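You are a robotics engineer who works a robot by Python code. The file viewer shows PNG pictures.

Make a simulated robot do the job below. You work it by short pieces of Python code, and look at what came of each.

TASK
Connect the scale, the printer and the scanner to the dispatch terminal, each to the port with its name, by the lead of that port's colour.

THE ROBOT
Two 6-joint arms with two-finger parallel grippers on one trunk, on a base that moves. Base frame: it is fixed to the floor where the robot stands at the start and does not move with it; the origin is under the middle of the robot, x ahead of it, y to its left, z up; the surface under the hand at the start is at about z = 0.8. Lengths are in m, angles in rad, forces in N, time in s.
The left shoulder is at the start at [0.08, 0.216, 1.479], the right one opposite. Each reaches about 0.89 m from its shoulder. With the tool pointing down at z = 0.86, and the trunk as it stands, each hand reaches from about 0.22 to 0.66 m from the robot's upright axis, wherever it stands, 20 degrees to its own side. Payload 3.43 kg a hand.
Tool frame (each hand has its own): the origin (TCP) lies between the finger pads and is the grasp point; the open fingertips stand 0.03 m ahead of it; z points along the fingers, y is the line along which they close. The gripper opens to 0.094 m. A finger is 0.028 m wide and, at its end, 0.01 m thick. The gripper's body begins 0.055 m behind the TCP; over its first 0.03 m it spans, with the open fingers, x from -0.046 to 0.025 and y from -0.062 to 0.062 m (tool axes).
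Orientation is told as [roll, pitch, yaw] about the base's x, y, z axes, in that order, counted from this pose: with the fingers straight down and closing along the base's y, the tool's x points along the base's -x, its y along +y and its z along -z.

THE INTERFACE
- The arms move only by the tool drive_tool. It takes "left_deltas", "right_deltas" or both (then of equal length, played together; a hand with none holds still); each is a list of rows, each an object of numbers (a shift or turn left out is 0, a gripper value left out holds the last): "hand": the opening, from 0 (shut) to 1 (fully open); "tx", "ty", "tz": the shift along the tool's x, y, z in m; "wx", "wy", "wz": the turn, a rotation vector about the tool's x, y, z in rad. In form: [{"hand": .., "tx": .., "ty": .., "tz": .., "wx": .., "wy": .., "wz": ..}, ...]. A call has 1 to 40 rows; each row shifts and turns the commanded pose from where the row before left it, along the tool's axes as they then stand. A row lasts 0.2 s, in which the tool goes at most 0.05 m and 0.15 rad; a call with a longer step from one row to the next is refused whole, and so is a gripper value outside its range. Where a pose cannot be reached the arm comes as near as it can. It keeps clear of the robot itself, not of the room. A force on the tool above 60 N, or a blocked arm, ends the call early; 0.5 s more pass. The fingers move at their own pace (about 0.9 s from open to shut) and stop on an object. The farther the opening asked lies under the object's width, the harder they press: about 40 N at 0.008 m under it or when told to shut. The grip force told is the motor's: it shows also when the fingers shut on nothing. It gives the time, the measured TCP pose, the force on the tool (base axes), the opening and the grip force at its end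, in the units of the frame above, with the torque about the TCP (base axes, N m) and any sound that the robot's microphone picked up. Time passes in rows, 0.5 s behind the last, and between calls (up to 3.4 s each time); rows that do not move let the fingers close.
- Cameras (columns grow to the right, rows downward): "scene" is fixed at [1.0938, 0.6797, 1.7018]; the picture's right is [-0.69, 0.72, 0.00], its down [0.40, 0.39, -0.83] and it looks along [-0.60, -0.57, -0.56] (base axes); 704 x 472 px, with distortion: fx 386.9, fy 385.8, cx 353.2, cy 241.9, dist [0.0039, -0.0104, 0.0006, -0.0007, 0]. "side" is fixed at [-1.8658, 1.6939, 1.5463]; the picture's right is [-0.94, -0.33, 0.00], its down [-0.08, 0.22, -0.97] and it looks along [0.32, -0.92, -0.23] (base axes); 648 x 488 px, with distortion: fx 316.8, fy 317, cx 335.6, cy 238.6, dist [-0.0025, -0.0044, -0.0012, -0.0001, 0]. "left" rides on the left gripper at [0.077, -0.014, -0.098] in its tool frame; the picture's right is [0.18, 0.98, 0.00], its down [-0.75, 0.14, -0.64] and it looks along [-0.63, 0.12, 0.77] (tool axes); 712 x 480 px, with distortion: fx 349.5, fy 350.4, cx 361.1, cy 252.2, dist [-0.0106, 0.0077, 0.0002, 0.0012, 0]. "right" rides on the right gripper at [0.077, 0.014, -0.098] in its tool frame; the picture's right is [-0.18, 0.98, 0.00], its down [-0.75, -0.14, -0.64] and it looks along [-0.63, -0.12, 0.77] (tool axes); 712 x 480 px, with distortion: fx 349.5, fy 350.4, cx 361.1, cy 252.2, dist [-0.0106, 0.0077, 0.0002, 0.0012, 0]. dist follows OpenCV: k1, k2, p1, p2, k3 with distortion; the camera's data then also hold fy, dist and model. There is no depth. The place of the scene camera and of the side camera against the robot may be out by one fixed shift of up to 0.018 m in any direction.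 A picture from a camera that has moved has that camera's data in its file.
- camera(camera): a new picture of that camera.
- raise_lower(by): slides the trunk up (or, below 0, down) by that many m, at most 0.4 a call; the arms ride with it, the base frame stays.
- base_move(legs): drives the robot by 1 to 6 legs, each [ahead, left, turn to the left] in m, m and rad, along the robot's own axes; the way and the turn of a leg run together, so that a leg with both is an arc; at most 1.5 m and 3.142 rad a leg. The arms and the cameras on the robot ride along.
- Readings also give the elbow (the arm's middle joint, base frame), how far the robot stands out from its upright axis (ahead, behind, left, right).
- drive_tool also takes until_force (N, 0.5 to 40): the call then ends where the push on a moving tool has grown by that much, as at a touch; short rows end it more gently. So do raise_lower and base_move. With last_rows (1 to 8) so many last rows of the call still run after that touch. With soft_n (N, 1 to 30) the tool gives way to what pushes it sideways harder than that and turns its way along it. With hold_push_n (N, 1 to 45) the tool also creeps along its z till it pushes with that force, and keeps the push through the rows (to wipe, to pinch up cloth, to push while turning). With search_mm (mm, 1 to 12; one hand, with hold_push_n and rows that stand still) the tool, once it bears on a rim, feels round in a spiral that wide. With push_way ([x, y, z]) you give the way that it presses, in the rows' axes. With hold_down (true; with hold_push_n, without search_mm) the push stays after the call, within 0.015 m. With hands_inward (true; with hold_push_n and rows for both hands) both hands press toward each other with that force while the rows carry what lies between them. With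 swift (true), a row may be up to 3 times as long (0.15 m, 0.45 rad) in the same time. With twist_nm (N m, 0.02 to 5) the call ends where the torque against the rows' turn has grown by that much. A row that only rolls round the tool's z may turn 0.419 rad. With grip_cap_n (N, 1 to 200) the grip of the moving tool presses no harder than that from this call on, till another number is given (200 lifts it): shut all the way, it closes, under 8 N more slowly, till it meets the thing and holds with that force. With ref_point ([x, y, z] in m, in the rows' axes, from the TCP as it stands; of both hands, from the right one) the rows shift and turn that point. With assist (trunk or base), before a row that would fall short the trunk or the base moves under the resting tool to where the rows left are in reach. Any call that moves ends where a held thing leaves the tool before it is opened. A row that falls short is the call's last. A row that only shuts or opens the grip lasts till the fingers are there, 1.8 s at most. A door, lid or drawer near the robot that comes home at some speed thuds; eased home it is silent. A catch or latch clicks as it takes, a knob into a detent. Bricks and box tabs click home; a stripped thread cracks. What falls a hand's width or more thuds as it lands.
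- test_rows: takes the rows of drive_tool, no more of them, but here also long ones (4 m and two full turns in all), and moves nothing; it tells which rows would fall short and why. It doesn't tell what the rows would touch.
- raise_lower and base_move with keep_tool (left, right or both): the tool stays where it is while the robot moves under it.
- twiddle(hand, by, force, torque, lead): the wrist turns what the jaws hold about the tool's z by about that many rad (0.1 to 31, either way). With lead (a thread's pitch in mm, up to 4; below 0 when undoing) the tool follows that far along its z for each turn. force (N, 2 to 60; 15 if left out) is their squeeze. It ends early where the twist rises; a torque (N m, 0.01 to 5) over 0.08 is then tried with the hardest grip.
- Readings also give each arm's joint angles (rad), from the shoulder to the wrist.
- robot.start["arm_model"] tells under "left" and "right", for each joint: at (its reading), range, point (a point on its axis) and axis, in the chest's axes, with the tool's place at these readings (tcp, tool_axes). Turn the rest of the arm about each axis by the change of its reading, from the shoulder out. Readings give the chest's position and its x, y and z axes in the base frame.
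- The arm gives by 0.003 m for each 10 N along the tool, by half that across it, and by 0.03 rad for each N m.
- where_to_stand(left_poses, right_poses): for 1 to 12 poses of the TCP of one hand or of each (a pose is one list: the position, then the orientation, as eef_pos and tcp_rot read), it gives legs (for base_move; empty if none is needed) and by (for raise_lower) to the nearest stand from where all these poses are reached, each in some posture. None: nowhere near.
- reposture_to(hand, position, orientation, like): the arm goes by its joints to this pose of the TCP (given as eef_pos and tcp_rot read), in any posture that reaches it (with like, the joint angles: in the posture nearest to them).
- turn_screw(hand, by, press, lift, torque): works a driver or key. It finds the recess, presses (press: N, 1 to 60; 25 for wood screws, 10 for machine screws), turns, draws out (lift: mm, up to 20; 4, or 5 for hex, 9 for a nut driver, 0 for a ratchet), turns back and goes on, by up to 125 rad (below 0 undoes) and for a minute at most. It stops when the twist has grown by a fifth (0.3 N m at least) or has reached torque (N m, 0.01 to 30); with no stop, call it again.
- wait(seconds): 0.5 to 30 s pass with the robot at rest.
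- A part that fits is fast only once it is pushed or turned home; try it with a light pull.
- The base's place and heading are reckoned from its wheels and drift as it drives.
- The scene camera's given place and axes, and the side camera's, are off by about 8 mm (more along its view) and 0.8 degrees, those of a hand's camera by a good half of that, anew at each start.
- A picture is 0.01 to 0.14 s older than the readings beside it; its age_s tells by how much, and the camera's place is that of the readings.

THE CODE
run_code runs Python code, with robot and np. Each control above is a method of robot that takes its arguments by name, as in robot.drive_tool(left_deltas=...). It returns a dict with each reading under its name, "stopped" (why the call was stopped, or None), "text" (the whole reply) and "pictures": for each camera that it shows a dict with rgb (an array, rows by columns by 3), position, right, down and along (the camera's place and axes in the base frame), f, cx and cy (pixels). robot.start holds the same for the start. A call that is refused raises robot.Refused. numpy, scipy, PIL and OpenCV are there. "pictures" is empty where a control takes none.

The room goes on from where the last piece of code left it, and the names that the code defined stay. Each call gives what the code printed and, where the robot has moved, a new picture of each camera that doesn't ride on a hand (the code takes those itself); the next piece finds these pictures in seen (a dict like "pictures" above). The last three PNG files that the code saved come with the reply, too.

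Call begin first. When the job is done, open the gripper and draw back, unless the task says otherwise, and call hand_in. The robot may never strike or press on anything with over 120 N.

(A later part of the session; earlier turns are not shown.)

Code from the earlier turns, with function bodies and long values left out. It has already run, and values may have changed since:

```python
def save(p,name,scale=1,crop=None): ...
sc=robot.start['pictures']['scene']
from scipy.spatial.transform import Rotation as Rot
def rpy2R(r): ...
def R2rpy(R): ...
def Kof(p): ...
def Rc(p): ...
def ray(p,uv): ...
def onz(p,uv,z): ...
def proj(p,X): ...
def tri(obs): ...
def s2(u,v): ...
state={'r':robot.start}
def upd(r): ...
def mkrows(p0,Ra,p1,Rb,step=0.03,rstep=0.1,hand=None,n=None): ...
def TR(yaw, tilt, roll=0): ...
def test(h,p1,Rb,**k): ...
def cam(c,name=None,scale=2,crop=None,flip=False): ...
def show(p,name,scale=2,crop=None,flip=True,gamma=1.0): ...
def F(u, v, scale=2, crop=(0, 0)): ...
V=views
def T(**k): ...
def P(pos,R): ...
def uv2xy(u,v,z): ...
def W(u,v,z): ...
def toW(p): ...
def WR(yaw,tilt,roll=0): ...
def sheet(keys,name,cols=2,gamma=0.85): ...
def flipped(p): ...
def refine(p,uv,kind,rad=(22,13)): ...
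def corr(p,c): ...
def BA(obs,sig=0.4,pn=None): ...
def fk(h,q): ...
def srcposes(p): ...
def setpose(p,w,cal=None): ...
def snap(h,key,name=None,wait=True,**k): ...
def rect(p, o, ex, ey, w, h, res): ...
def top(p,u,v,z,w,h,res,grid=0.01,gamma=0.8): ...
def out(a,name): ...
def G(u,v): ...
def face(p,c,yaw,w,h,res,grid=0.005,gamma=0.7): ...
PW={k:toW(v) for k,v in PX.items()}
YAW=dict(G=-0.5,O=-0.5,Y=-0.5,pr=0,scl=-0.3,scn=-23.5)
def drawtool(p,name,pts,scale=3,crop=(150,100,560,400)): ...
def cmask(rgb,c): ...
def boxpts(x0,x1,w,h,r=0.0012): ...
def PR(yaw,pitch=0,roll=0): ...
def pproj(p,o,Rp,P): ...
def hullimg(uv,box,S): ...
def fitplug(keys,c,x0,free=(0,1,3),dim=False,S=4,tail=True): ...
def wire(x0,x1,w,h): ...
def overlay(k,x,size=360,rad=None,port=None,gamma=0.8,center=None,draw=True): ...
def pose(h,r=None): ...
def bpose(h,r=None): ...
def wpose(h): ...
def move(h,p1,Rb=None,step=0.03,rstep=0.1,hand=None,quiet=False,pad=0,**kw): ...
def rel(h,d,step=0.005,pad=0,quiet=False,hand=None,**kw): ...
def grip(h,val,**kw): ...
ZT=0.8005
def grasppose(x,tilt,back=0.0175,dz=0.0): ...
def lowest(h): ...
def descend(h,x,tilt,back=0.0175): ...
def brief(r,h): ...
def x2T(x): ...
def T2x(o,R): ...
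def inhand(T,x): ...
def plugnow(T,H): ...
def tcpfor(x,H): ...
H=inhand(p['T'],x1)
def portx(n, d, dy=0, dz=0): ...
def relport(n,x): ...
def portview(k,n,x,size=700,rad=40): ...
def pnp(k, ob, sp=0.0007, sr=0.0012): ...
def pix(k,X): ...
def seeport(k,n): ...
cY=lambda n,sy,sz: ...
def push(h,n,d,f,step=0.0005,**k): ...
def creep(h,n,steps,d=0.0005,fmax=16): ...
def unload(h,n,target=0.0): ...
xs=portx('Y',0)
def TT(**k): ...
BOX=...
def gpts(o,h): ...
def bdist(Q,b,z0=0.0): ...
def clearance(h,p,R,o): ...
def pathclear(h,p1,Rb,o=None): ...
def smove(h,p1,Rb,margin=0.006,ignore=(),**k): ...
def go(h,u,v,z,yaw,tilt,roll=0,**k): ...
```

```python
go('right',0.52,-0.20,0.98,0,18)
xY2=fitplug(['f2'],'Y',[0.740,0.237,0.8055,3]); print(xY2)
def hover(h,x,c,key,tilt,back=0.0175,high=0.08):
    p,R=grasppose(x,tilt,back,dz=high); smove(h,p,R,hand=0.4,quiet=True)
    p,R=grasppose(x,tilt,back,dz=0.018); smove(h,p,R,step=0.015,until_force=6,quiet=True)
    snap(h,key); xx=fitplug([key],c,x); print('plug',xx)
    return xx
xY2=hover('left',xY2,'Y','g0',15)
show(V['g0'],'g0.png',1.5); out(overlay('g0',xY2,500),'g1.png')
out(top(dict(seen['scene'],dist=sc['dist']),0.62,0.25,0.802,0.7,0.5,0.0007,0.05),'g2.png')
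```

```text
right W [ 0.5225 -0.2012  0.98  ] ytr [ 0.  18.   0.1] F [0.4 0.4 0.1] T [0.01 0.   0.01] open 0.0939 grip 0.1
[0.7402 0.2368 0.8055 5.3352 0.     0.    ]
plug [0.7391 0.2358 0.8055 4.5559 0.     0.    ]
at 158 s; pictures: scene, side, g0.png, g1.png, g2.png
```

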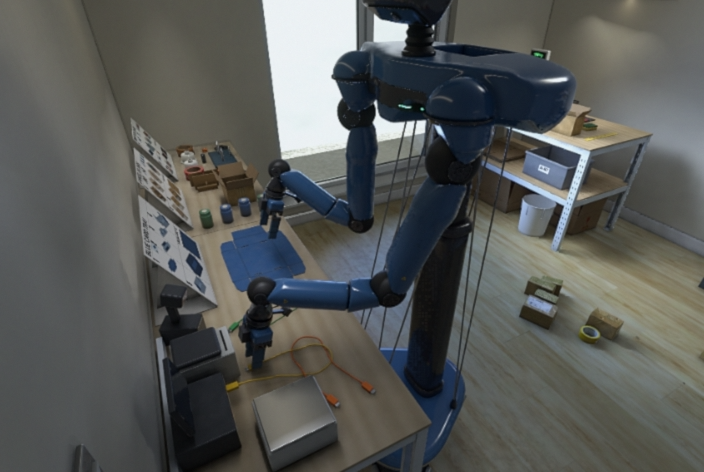

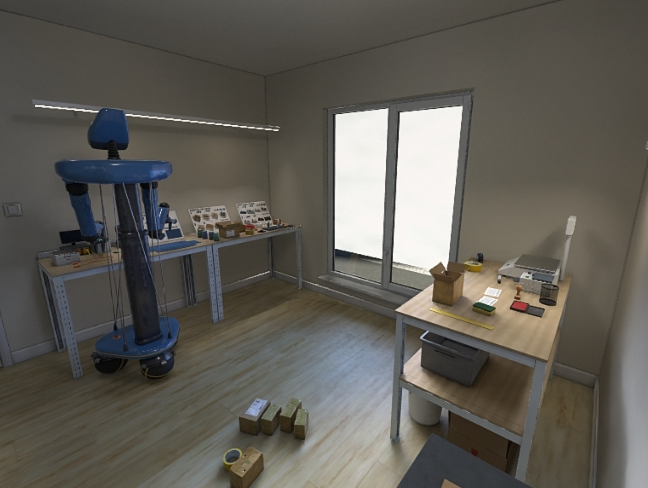

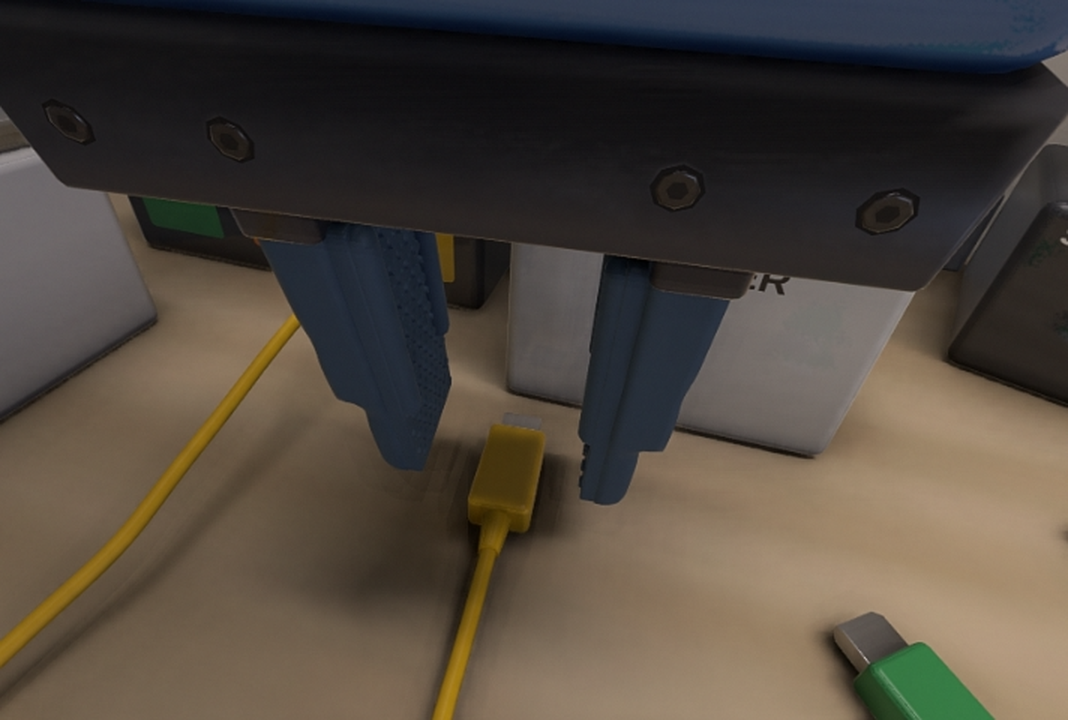

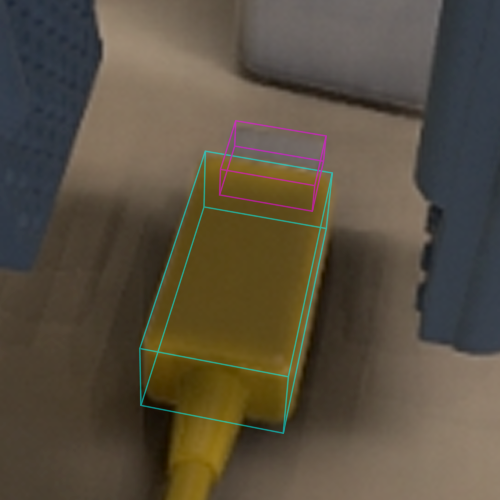

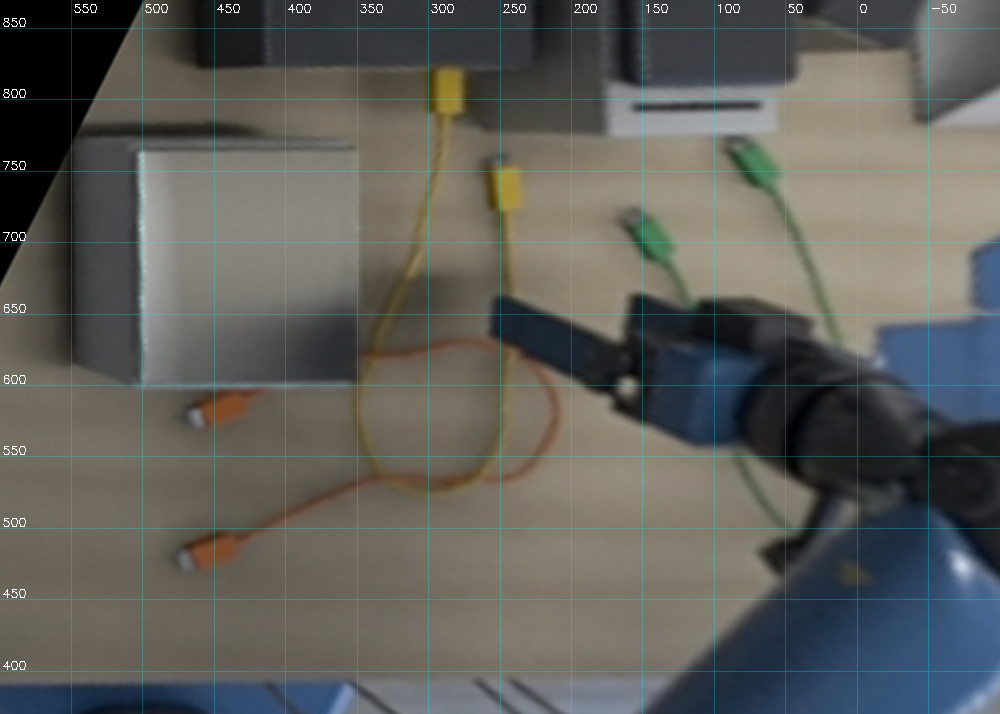

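```python
def take(h,x,c,key,tilt,back=0.0175):
    global H
    descend(h,x,tilt,back); rel(h,[0,0,0.0013],quiet=True); r=grip(h,0.0)
    assert 0.0135<r[h+'_opening']<0.018, 'bad grip'
    p=snap(h,key); x1=fitplug([key],c,[*x[:2],0.8055,x[3]]); H=inhand(p['T'],x1); print('in hand',H[0],x1)
    return x1
def carry(h,wps,step=0.02,rstep=0.08,**k):
    for w in wps:
        r=smove(h,*tcpfor(np.array(list(w)+[0]*(6-len(w)),float),H),step=step,rstep=rstep,quiet=True,**k)
        print('  at',plugnow(bpose(h),H).round(3),'F',toW(r[h+'_force']).round(1),r[h+'_opening'])
        if r['stopped'] or np.linalg.norm(r[h+'_force'])>4 or 'out of reach' in r['text']: raise RuntimeError('carry stopped')
x1=take('left',xY2,'Y','g1',15)
rel('left',[-0.01,0,0.03],step=0.008,quiet=True)
carry('left',[(0.70,0.20,0.87,-15),(0.63,0.13,0.88,-45),(0.53,0.085,0.87,-80),(0.44,0.085,0.84,-100)])
snap('left','g2','g2.png',scale=1.5)
```

```text
lowest before 0.804435906843364
left W [0.7129 0.2345 0.8328] ytr [ 4.6 15.   0.2] F [-1.  -0.6  1.1] T [-0.06  0.02 -0.04] open 0.0375 grip 0.0
    ["stopped in row 12 (left hand): the force on the tool changed by as much as was asked; the commanded pose now lies on the row's line, as far along as the tool got"]
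lowest at touch 0.8001535468060665
left W [0.7133 0.2343 0.8341] ytr [ 4.6 15.   0.2] F [ 0.2  0.2 -0.1] T [-0.05  0.02  0.01] open 0.0155 grip 39.8
in hand [-0.018  -0.0003  0.0341] [0.7396 0.2357 0.8055 4.5901 0.     0.    ]
  at [  0.7     0.2     0.871 -15.096   0.141   0.12 ] F [ 0.7 -0.5  0.7] 0.0155
  at [  0.631   0.132   0.88  -44.606  -0.022  -0.499] F [ 0.2 -0.   0.6] 0.0155
  at [  0.529   0.085   0.869 -80.154  -0.348   0.164] F [-0.2 -0.1  0.2] 0.0159
  at [   0.44     0.085    0.84  -100.213    0.207    0.214] F [ 0.   0.2 -1. ] 0.0159
at 173 s; pictures: scene, side, g2.png
```

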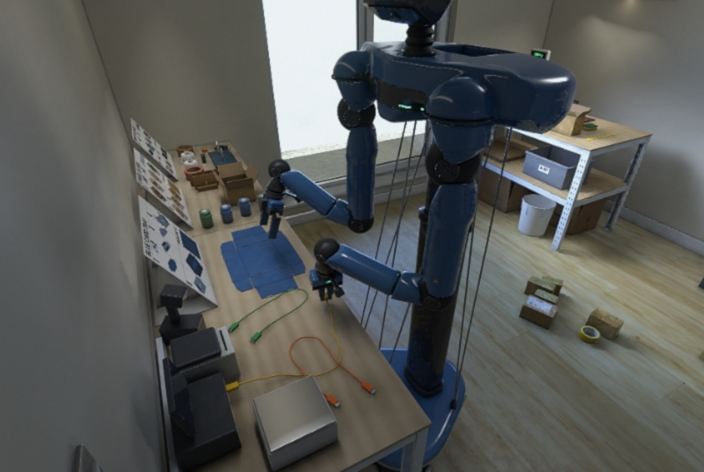

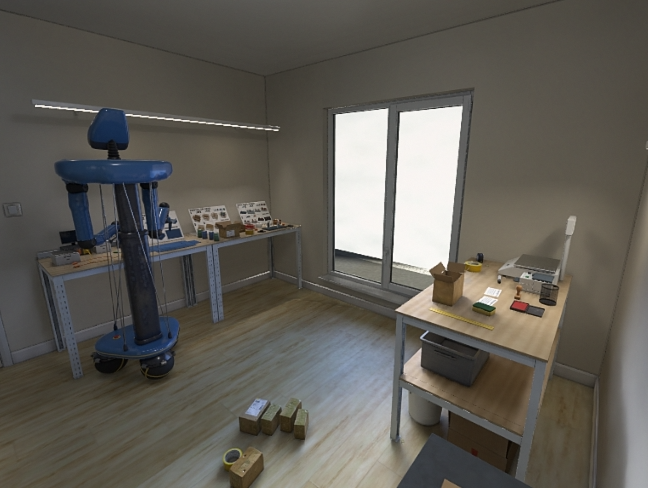

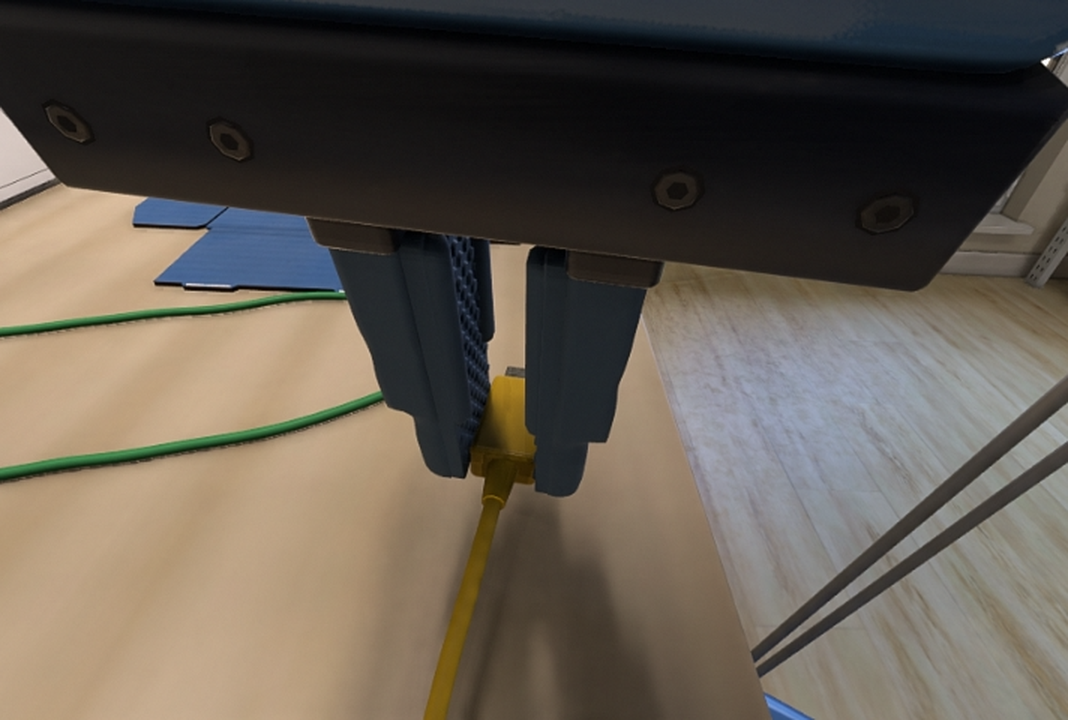

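```python
def putdown(h,x):
    move(h,*tcpfor(np.array([x[0],x[1],0.809,x[2],0,0]),H),step=0.008,until_force=5,quiet=True)
    rel(h,[0,0,-0.008],step=0.0005,until_force=2.5); rel(h,[0,0,0.0008],quiet=True); grip(h,0.4)
    rel(h,[0,0,0.04],step=0.01,quiet=True)
putdown('left',(0.44,0.085,-100))
snap('left','g3'); xY2=fitplug(['g3'],'Y',[0.44,0.085,0.8055,-100]); print(xY2); out(overlay('g3',xY2,500),'g1.png')
go('left',0.50,0.25,0.95,-40,12)
go('left',0.62,0.36,0.95,0,10,hand=0.0)
snap('left','g4','g4.png',scale=1.5)
```

```text
left W [0.4444 0.1098 0.8341] ytr [-100.2   15.2    0.3] F [-1.1 -0.4  0.8] T [0.03 0.   0.  ] open 0.0158 grip 40.4
    ["stopped in row 8 (left hand): the force on the tool changed by as much as was asked; the commanded pose now lies on the row's line, as far along as the tool got"]
left W [0.4445 0.1097 0.8349] ytr [-100.2   15.2    0.3] F [-0.5  0.7 -0.1] T [-0.01 -0.    0.01] open 0.0377 grip 0.1
[   0.4395    0.0837    0.8055 -101.3522    0.        0.    ]
left W [0.5004 0.2509 0.9486] ytr [-39.7  11.7  -0. ] F [ 0.2  0.1 -0.1] T [ 0.03 -0.01  0.03] open 0.0377 grip 0.1
left W [0.6182 0.3606 0.9525] ytr [ 0.  10.1 -0. ] F [-0.8  0.  -0.4] T [-0.03 -0.03  0.  ] open 0.0001 grip 31.0
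at 185 s; pictures: scene, side, g1.png, g4.png
```

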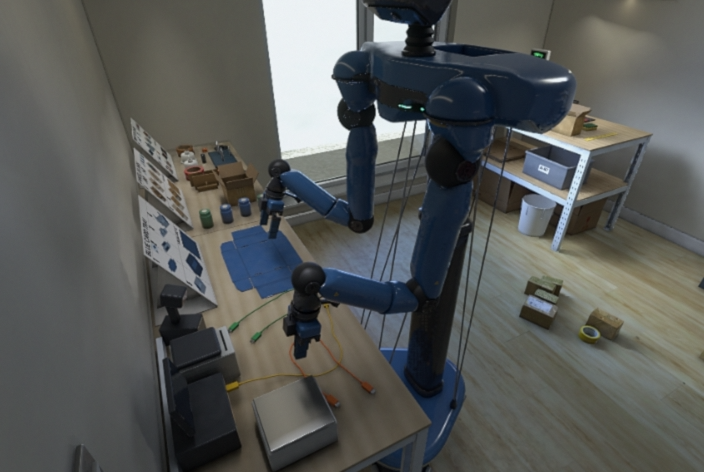

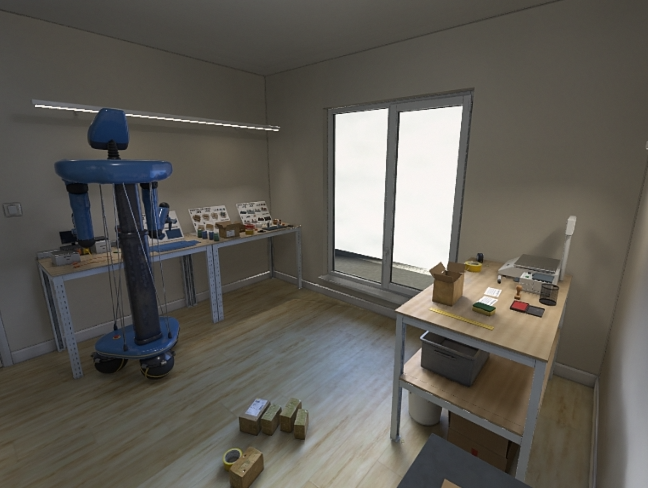

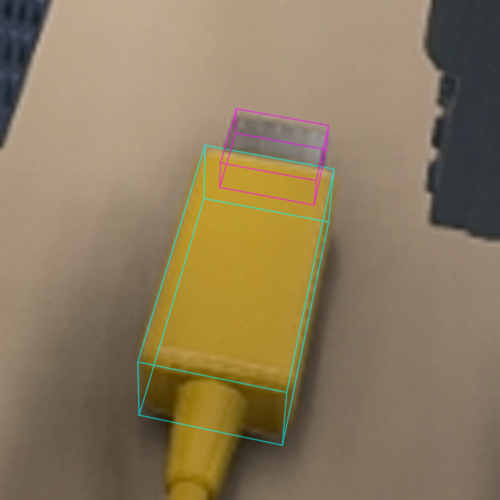

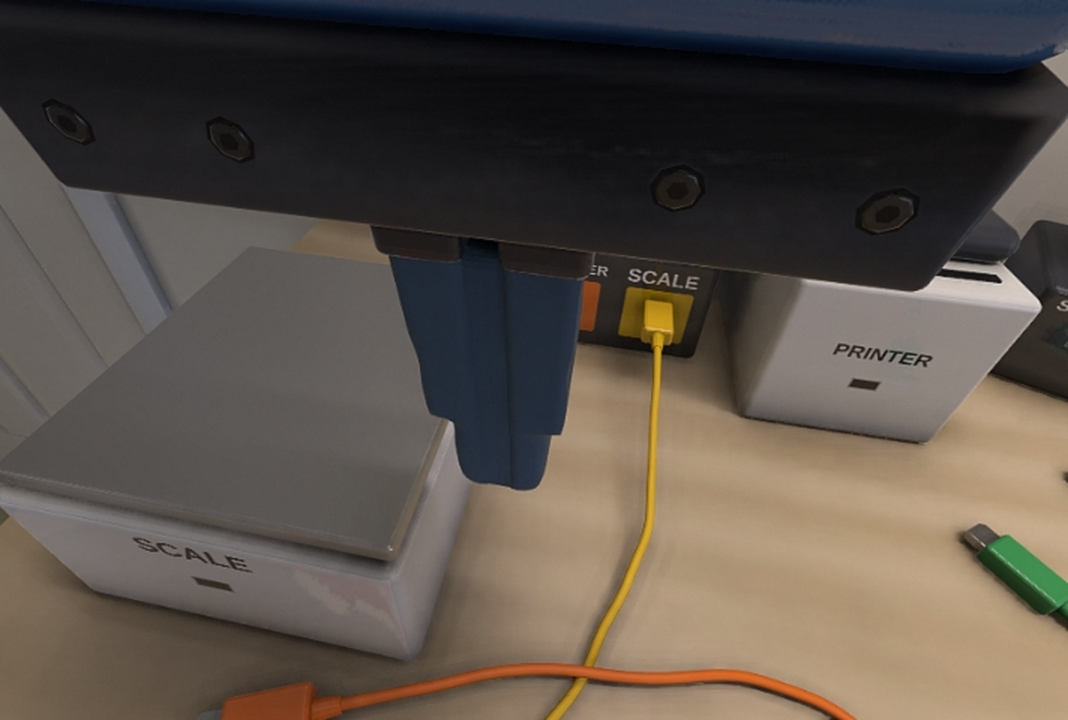

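```python
def tipgo(h,u,v,z,yaw,tilt,**k):
    R=WR(yaw,tilt); return smove(h,W(u,v,z)-0.03*R[:,2],R,**k)
tipgo('left',0.682,0.365,0.92,90,15,hand=0.65)
tipgo('left',0.682,0.368,0.835,90,15,step=0.012,until_force=4)
snap('left','h0','h0.png',scale=1.5)
r=rel('left',[0,0.02,0],step=0.001,until_force=3)
for i in range(14):
    r=rel('left',[0,0.001,0],pad=2,quiet=True); f=toW(r['left_force']); print(wpose('left')[0],f.round(1))
    if abs(f[1])>18: break
snap('left','h1','h1.png',scale=1.5)
```

```text
left W [0.6686 0.3561 0.9476] ytr [67.3 14.   0.6] F [ 0.1 -0.5  0.4] T [ 0.   -0.01  0.02] open 0.0613 grip 0.0
    ['left hand out of reach, approached as far as the arm can: row 13 (row 13: joint 5 at its end (1 is at the shoulder); short by 0.003 m and 0.105 rad)']
Traceback (most recent call last):
  File "code34", line 5, in <module>
    tipgo('left',0.682,0.368,0.835,90,15,step=0.012,until_force=4)
    ~~~~~^^^^^^^^^^^^^^^^^^^^^^^^^^^^^^^^^^^^^^^^^^^^^^^^^^^^^^^^^
  File "code34", line 3, in tipgo
    R=WR(yaw,tilt); return smove(h,W(u,v,z)-0.03*R[:,2],R,**k)
                           ~~~~~^^^^^^^^^^^^^^^^^^^^^^^^^^^^^^
  File "code30", line 37, in smove
    if bad: raise RuntimeError('too close %s'%bad)
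            ^^^^^^^^^^^^^^^^^^^^^^^^^^^^^^^^^^^^^^
RuntimeError: too close {'scale': np.float64(0.0043)}
at 188 s; pictures: scene, side
```

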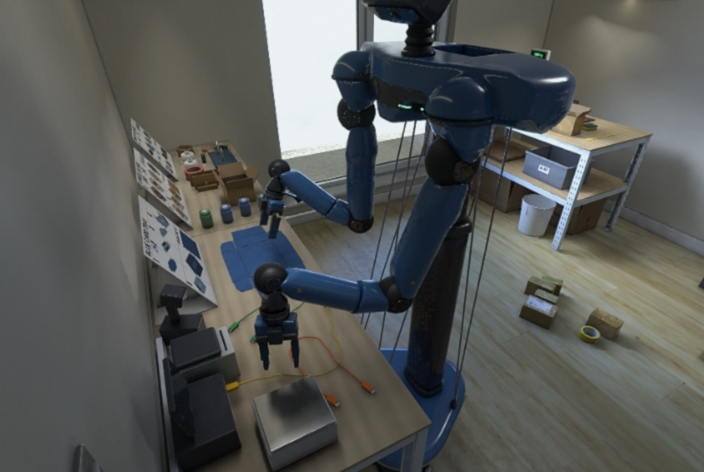

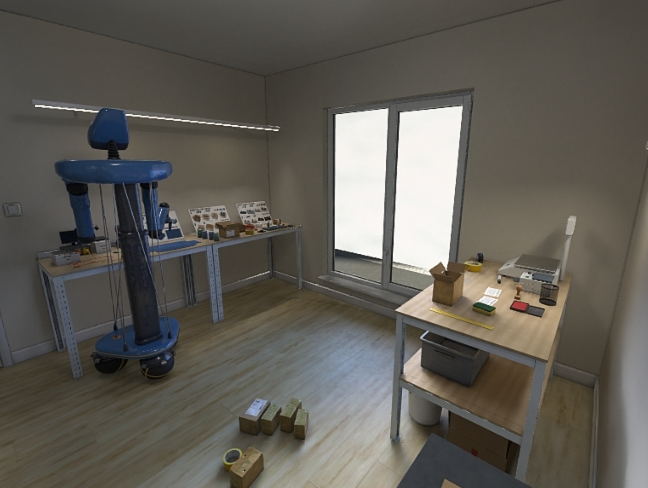

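```python
tipgo('left',0.682,0.355,0.865,70,14,step=0.012,until_force=4)
tipgo('left',0.682,0.362,0.84,90,15,step=0.012,until_force=4)
snap('left','h0','h0.png',scale=1.5)
```

```text
left W [0.679  0.3476 0.8944] ytr [70.  14.   0.2] F [0.3 0.4 0. ] T [-0.   -0.02 -0.02] open 0.0613 grip 0.1
left W [0.6834 0.3548 0.8685] ytr [89.6 15.1  0.1] F [ 0.5  0.5 -0.1] T [0.   0.02 0.01] open 0.0613 grip 0.1
at 192 s; pictures: scene, side, h0.png
```

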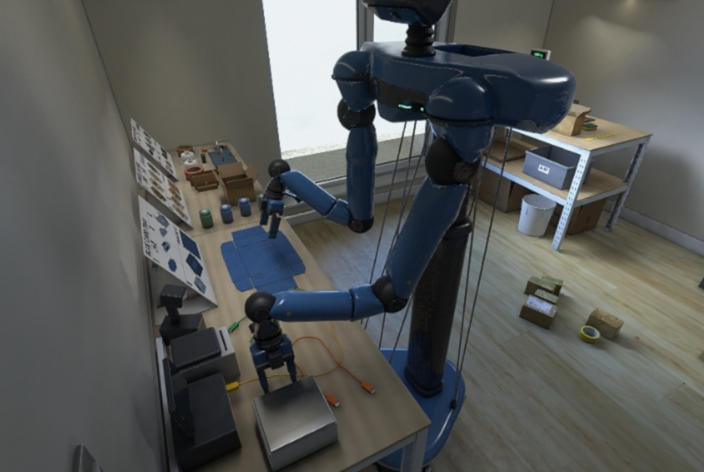

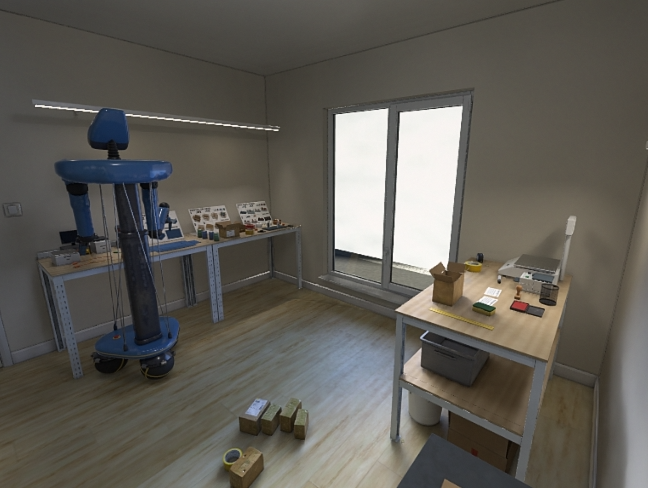

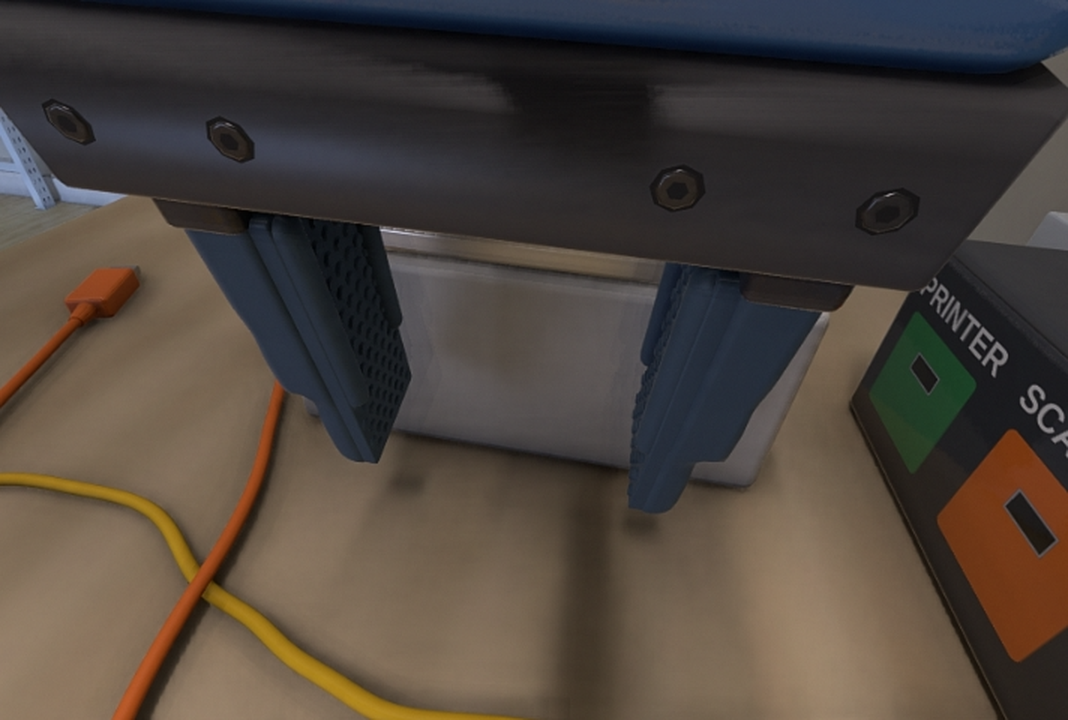

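```python
rel('left',[0,0,-0.01],quiet=True,until_force=3)
r=rel('left',[0,0.025,0],step=0.001,until_force=3)
for i in range(14):
    r=rel('left',[0,0.001,0],pad=2,quiet=True); f=toW(r['left_force']); print(wpose('left')[0],f.round(1))
    if abs(f[1])>18: break
snap('left','h1','h1.png',scale=1.5)
```

```text
left W [0.6822 0.3692 0.8593] ytr [89.6 15.   0.1] F [-0.7 -0.5 -0.6] T [0.01 0.03 0.  ] open 0.0613 grip 0.0
    ["stopped in row 17 (left hand): the force on the tool changed by as much as was asked; the commanded pose now lies on the row's line, as far along as the tool got"]
[0.6819 0.3687 0.858 ] [ 0.5 -2.8  0. ]
[0.6819 0.3686 0.858 ] [-0.1 -5.7 -0.3]
[0.6826 0.3695 0.8585] [ 0.8 -9.5  0.6]
[0.6824 0.3696 0.8581] [ -0.8 -11.4  -0.3]
[0.6841 0.3689 0.859 ] [ -0.3 -12.4   0. ]
[0.6836 0.3706 0.8596] [ -0.1 -14.3   0.3]
[0.6837 0.3706 0.8596] [  0.3 -13.6   0.8]
[0.6836 0.371  0.8595] [  0.6 -14.3   0.7]
[0.6825 0.373  0.8588] [ -0.6 -13.5   0.8]
[0.6824 0.3741 0.8589] [ -0.7 -12.9  -0.7]
[0.6829 0.3754 0.8585] [  0.2 -13.7   0.9]
[0.6817 0.3757 0.8596] [  0.4 -13.4  -0.4]
[0.6829 0.3773 0.8594] [ -1.4 -13.7   1.1]
[0.6827 0.3775 0.8597] [ -0.3 -14.1  -0.3]
at 208 s; pictures: scene, side, h1.png
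```

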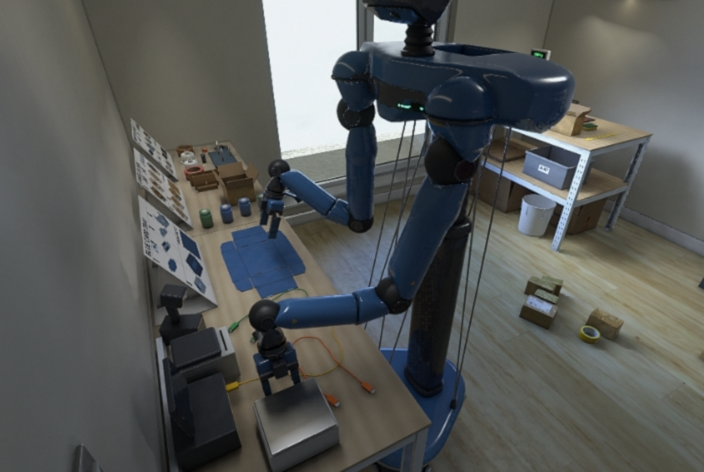

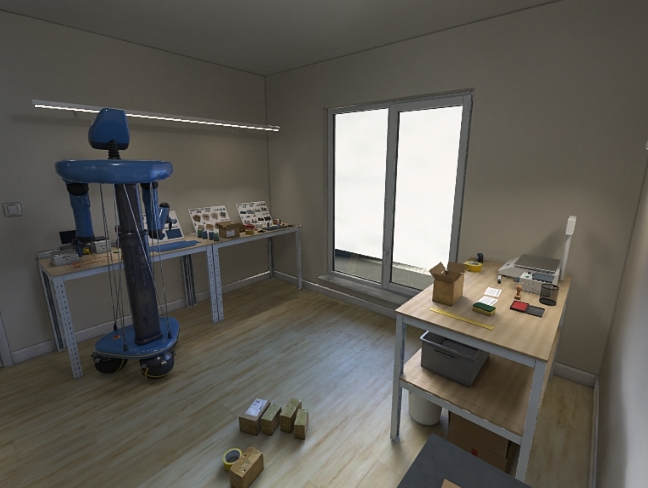

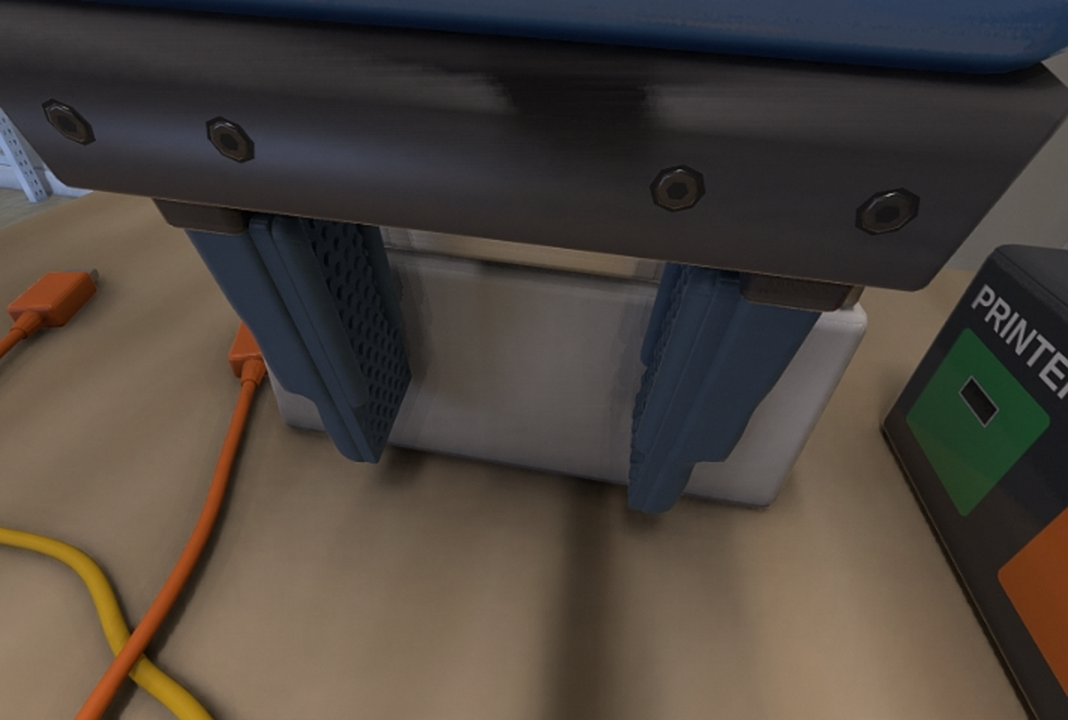

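```python
r=rel('left',[0,0.0215,0],step=0.001,pad=2)
rel('left',[0,-0.02,0],step=0.004)
BOX['scale']=[0.602,0.762,0.422,0.562,0.882]
tipgo('left',0.675,0.36,0.88,60,14,step=0.015)
go('left',0.60,0.40,0.95,10,14,hand=0.9)
go('left',0.52,0.45,0.92,0,15,hand=1.0)
snap('left','h2','h2.png',scale=1.5)
go('left',0.51,0.42,0.90,35,15)
snap('left','h3','h3.png',scale=1.5)
out(top(V['h2'],0.58,0.47,0.8005,0.22,0.12,0.0002),'g1.png')
```

```text
left W [0.6836 0.3987 0.8599] ytr [89.8 14.2 -0.3] F [ -0.5 -13.5   0.1] T [-0.36 -0.02  0.03] open 0.0613 grip 0.0
left W [0.6823 0.3844 0.8586] ytr [90.  14.9 -0.2] F [ 0.7 -0.1  0.1] T [0.03 0.01 0.02] open 0.0613 grip 0.1
left W [0.6719 0.3524 0.9093] ytr [60.2 14.3 -0.1] F [-0.5 -0.3 -0.5] T [ 0.   -0.01 -0.01] open 0.0613 grip 0.1
left W [0.5996 0.4014 0.9506] ytr [ 9.8 14.  -0.3] F [-0.8  0.2 -0.3] T [ 0.    0.02 -0.03] open 0.0852 grip 0.0
left W [0.5203 0.4489 0.9199] ytr [ 0.1 14.7  0.2] F [-0.5  0.2 -0.3] T [-0.01  0.02  0.  ] open 0.094 grip 0.0
left W [0.5113 0.4206 0.9008] ytr [35.  15.3 -0.1] F [ 0.7 -0.1 -0.6] T [ 0.01  0.01 -0.03] open 0.094 grip 0.0
at 222 s; pictures: scene, side, h2.png, h3.png, g1.png
```

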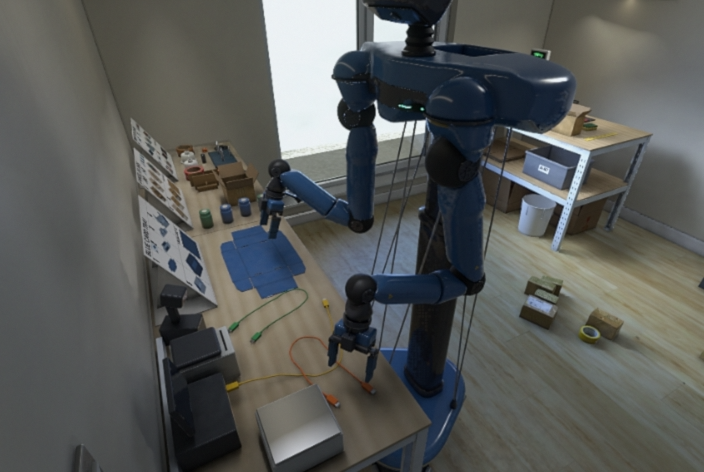

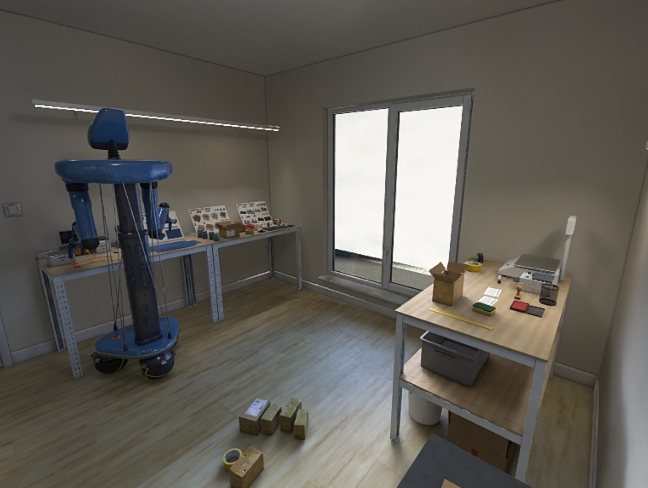

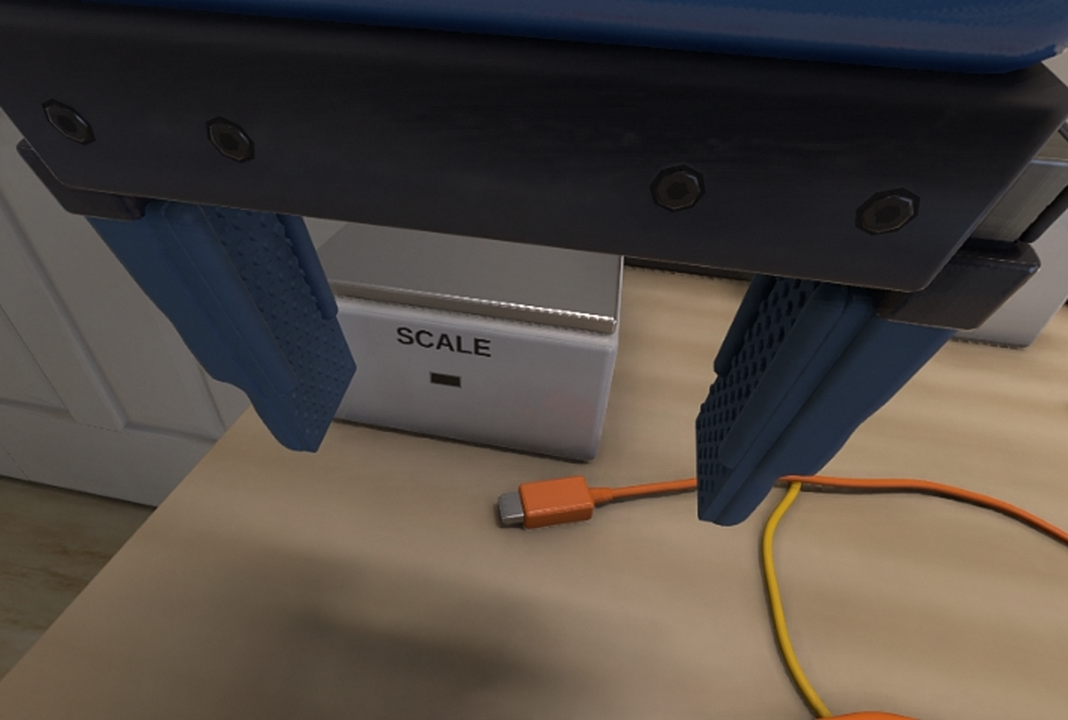

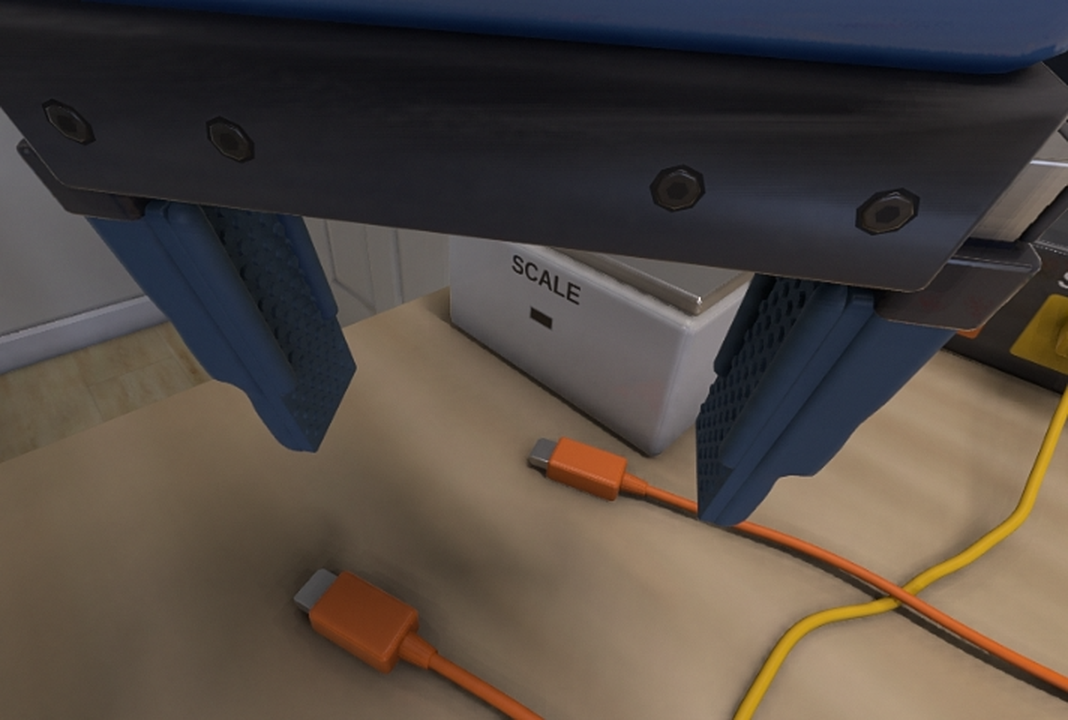

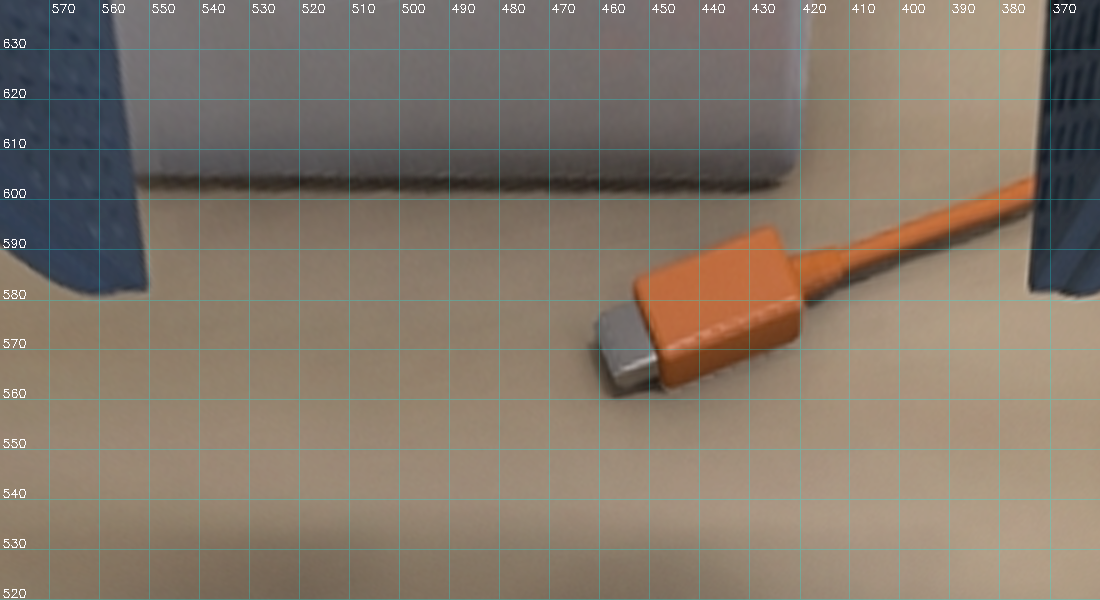

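```python
xA=fitplug(['h3'],'O',[0.475,0.46,0.8055,100]); xB=fitplug(['h2','h3'],'O',[0.569,0.45,0.8055,111]); print(xA,xB)
X,e=tri([(V['h2'],G(*refine(V['h2'],(297,253),'scl'))),(V['h3'],G(*refine(V['h3'],(360,212),'scl')))]); print('scale port',toW(X),e)
tipgo('left',0.56,0.38,0.87,100,8,hand=0.22)
tipgo('left',0.595,0.383,0.86,109,6)
tipgo('left',0.595,0.383,0.818,109,6,step=0.01,until_force=4)
snap('left','i0','i0.png',scale=1.5)
out(top(V['i0'],0.595,0.40,0.804,0.12,0.08,0.00015),'g1.png')
```

```text
[  0.472    0.458    0.8055 109.1923   0.       0.    ] [  0.5694   0.4495   0.8055 111.8204   0.       0.    ]
scale port [0.6038 0.4922 0.8387] [0.0003 0.0003]
left W [0.5603 0.3767 0.8984] ytr [100.3   7.7   0.1] F [0.  0.5 0. ] T [-0.01 -0.    0.  ] open 0.0211 grip 0.1
left W [0.5968 0.3791 0.8899] ytr [108.9   6.2  -0.1] F [-0.3  0.1 -0.2] T [-0.01 -0.03  0.02] open 0.0211 grip 0.0
left W [0.5947 0.3804 0.8487] ytr [108.7   5.9   0.3] F [-0.5  0.8  0.3] T [0.   0.   0.02] open 0.0211 grip 0.1
at 228 s; pictures: scene, side, i0.png, g1.png
```

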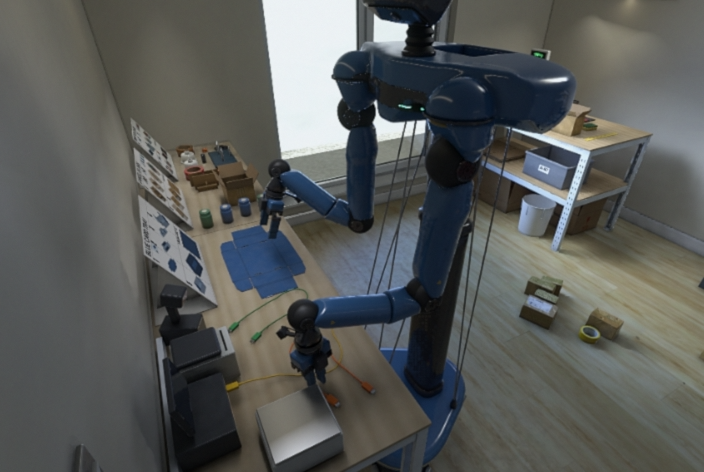

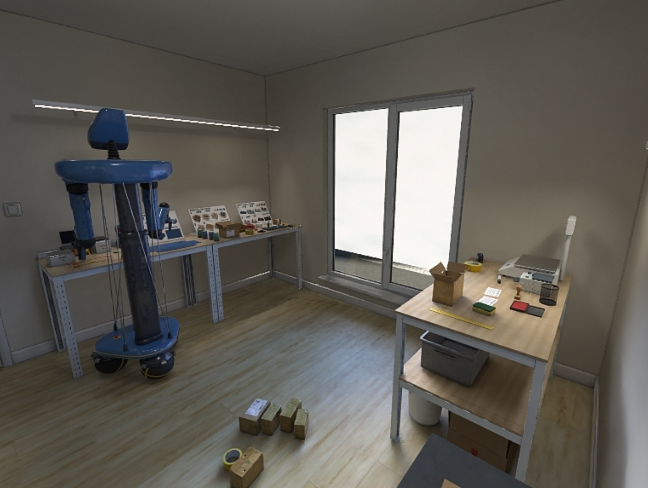

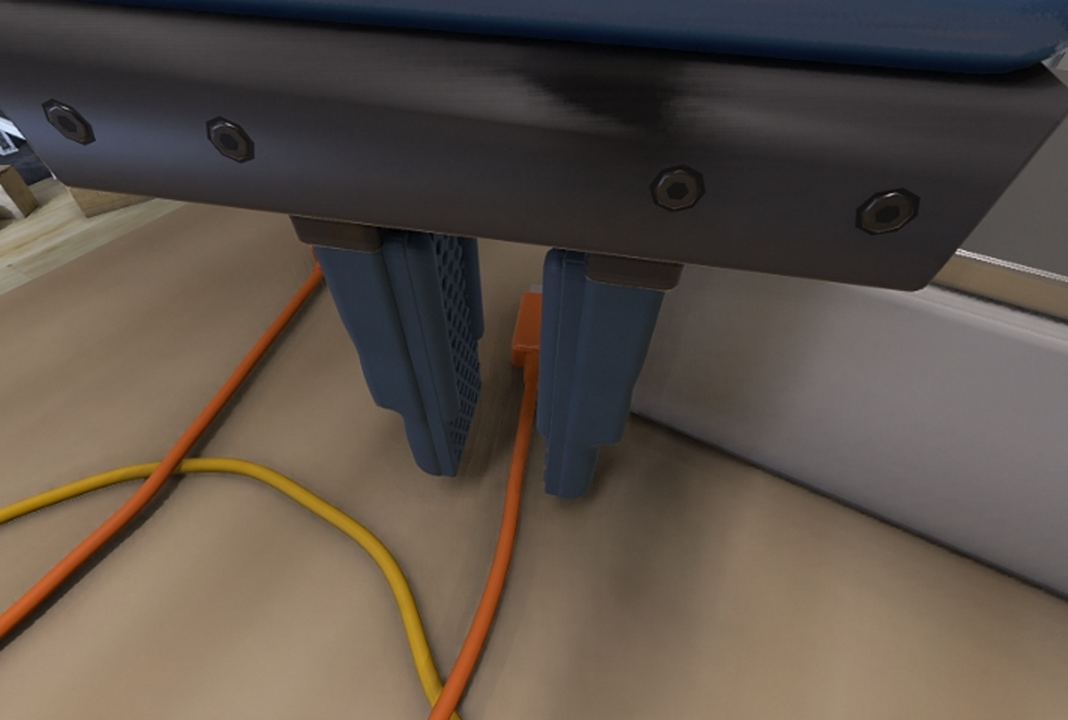

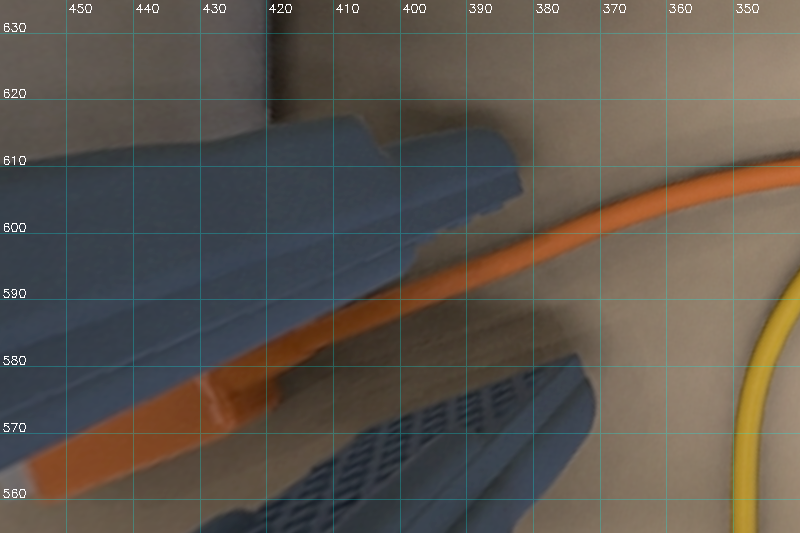

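```python
rel('left',[0.0005,0,-0.0135],step=0.005,until_force=4,quiet=True)
rel('left',[0,0,-0.008],step=0.0005,until_force=2.5); print(lowest('left'))
rel('left',[0,0,0.001],quiet=True)
grip('left',0.015)
rel('left',[0,0,0.004],quiet=True)
rel('left',[-0.032,-0.002,0],step=0.004,until_force=4)
rel('left',[0,0,-0.0035],quiet=True)
grip('left',0.25)
rel('left',[0,0,0.04],step=0.01,quiet=True)
snap('left','i1','i1.png',scale=1.5)
```

```text
left W [0.5954 0.3808 0.8307] ytr [108.7   5.8   0.2] F [-0.3  1.2  1.2] T [-0.03  0.03  0.01] open 0.0211 grip 0.0
    ["stopped in row 12 (left hand): the force on the tool changed by as much as was asked; the commanded pose now lies on the row's line, as far along as the tool got"]
0.799443567049711
left W [0.5959 0.381  0.8318] ytr [108.7   5.9   0.3] F [ 0.2 -0.3 -0.6] T [ 0.02 -0.   -0.02] open 0.0028 grip 39.9
left W [0.5641 0.3786 0.8355] ytr [108.6   5.9   0.2] F [ 0.2 -0.   0.7] T [0.02 0.02 0.01] open 0.0028 grip 39.7
left W [0.5642 0.3788 0.8319] ytr [108.8   5.9   0.2] F [-0.2 -0.4  0.4] T [0.01 0.01 0.03] open 0.024 grip 0.0
at 241 s; pictures: scene, side, i1.png
```

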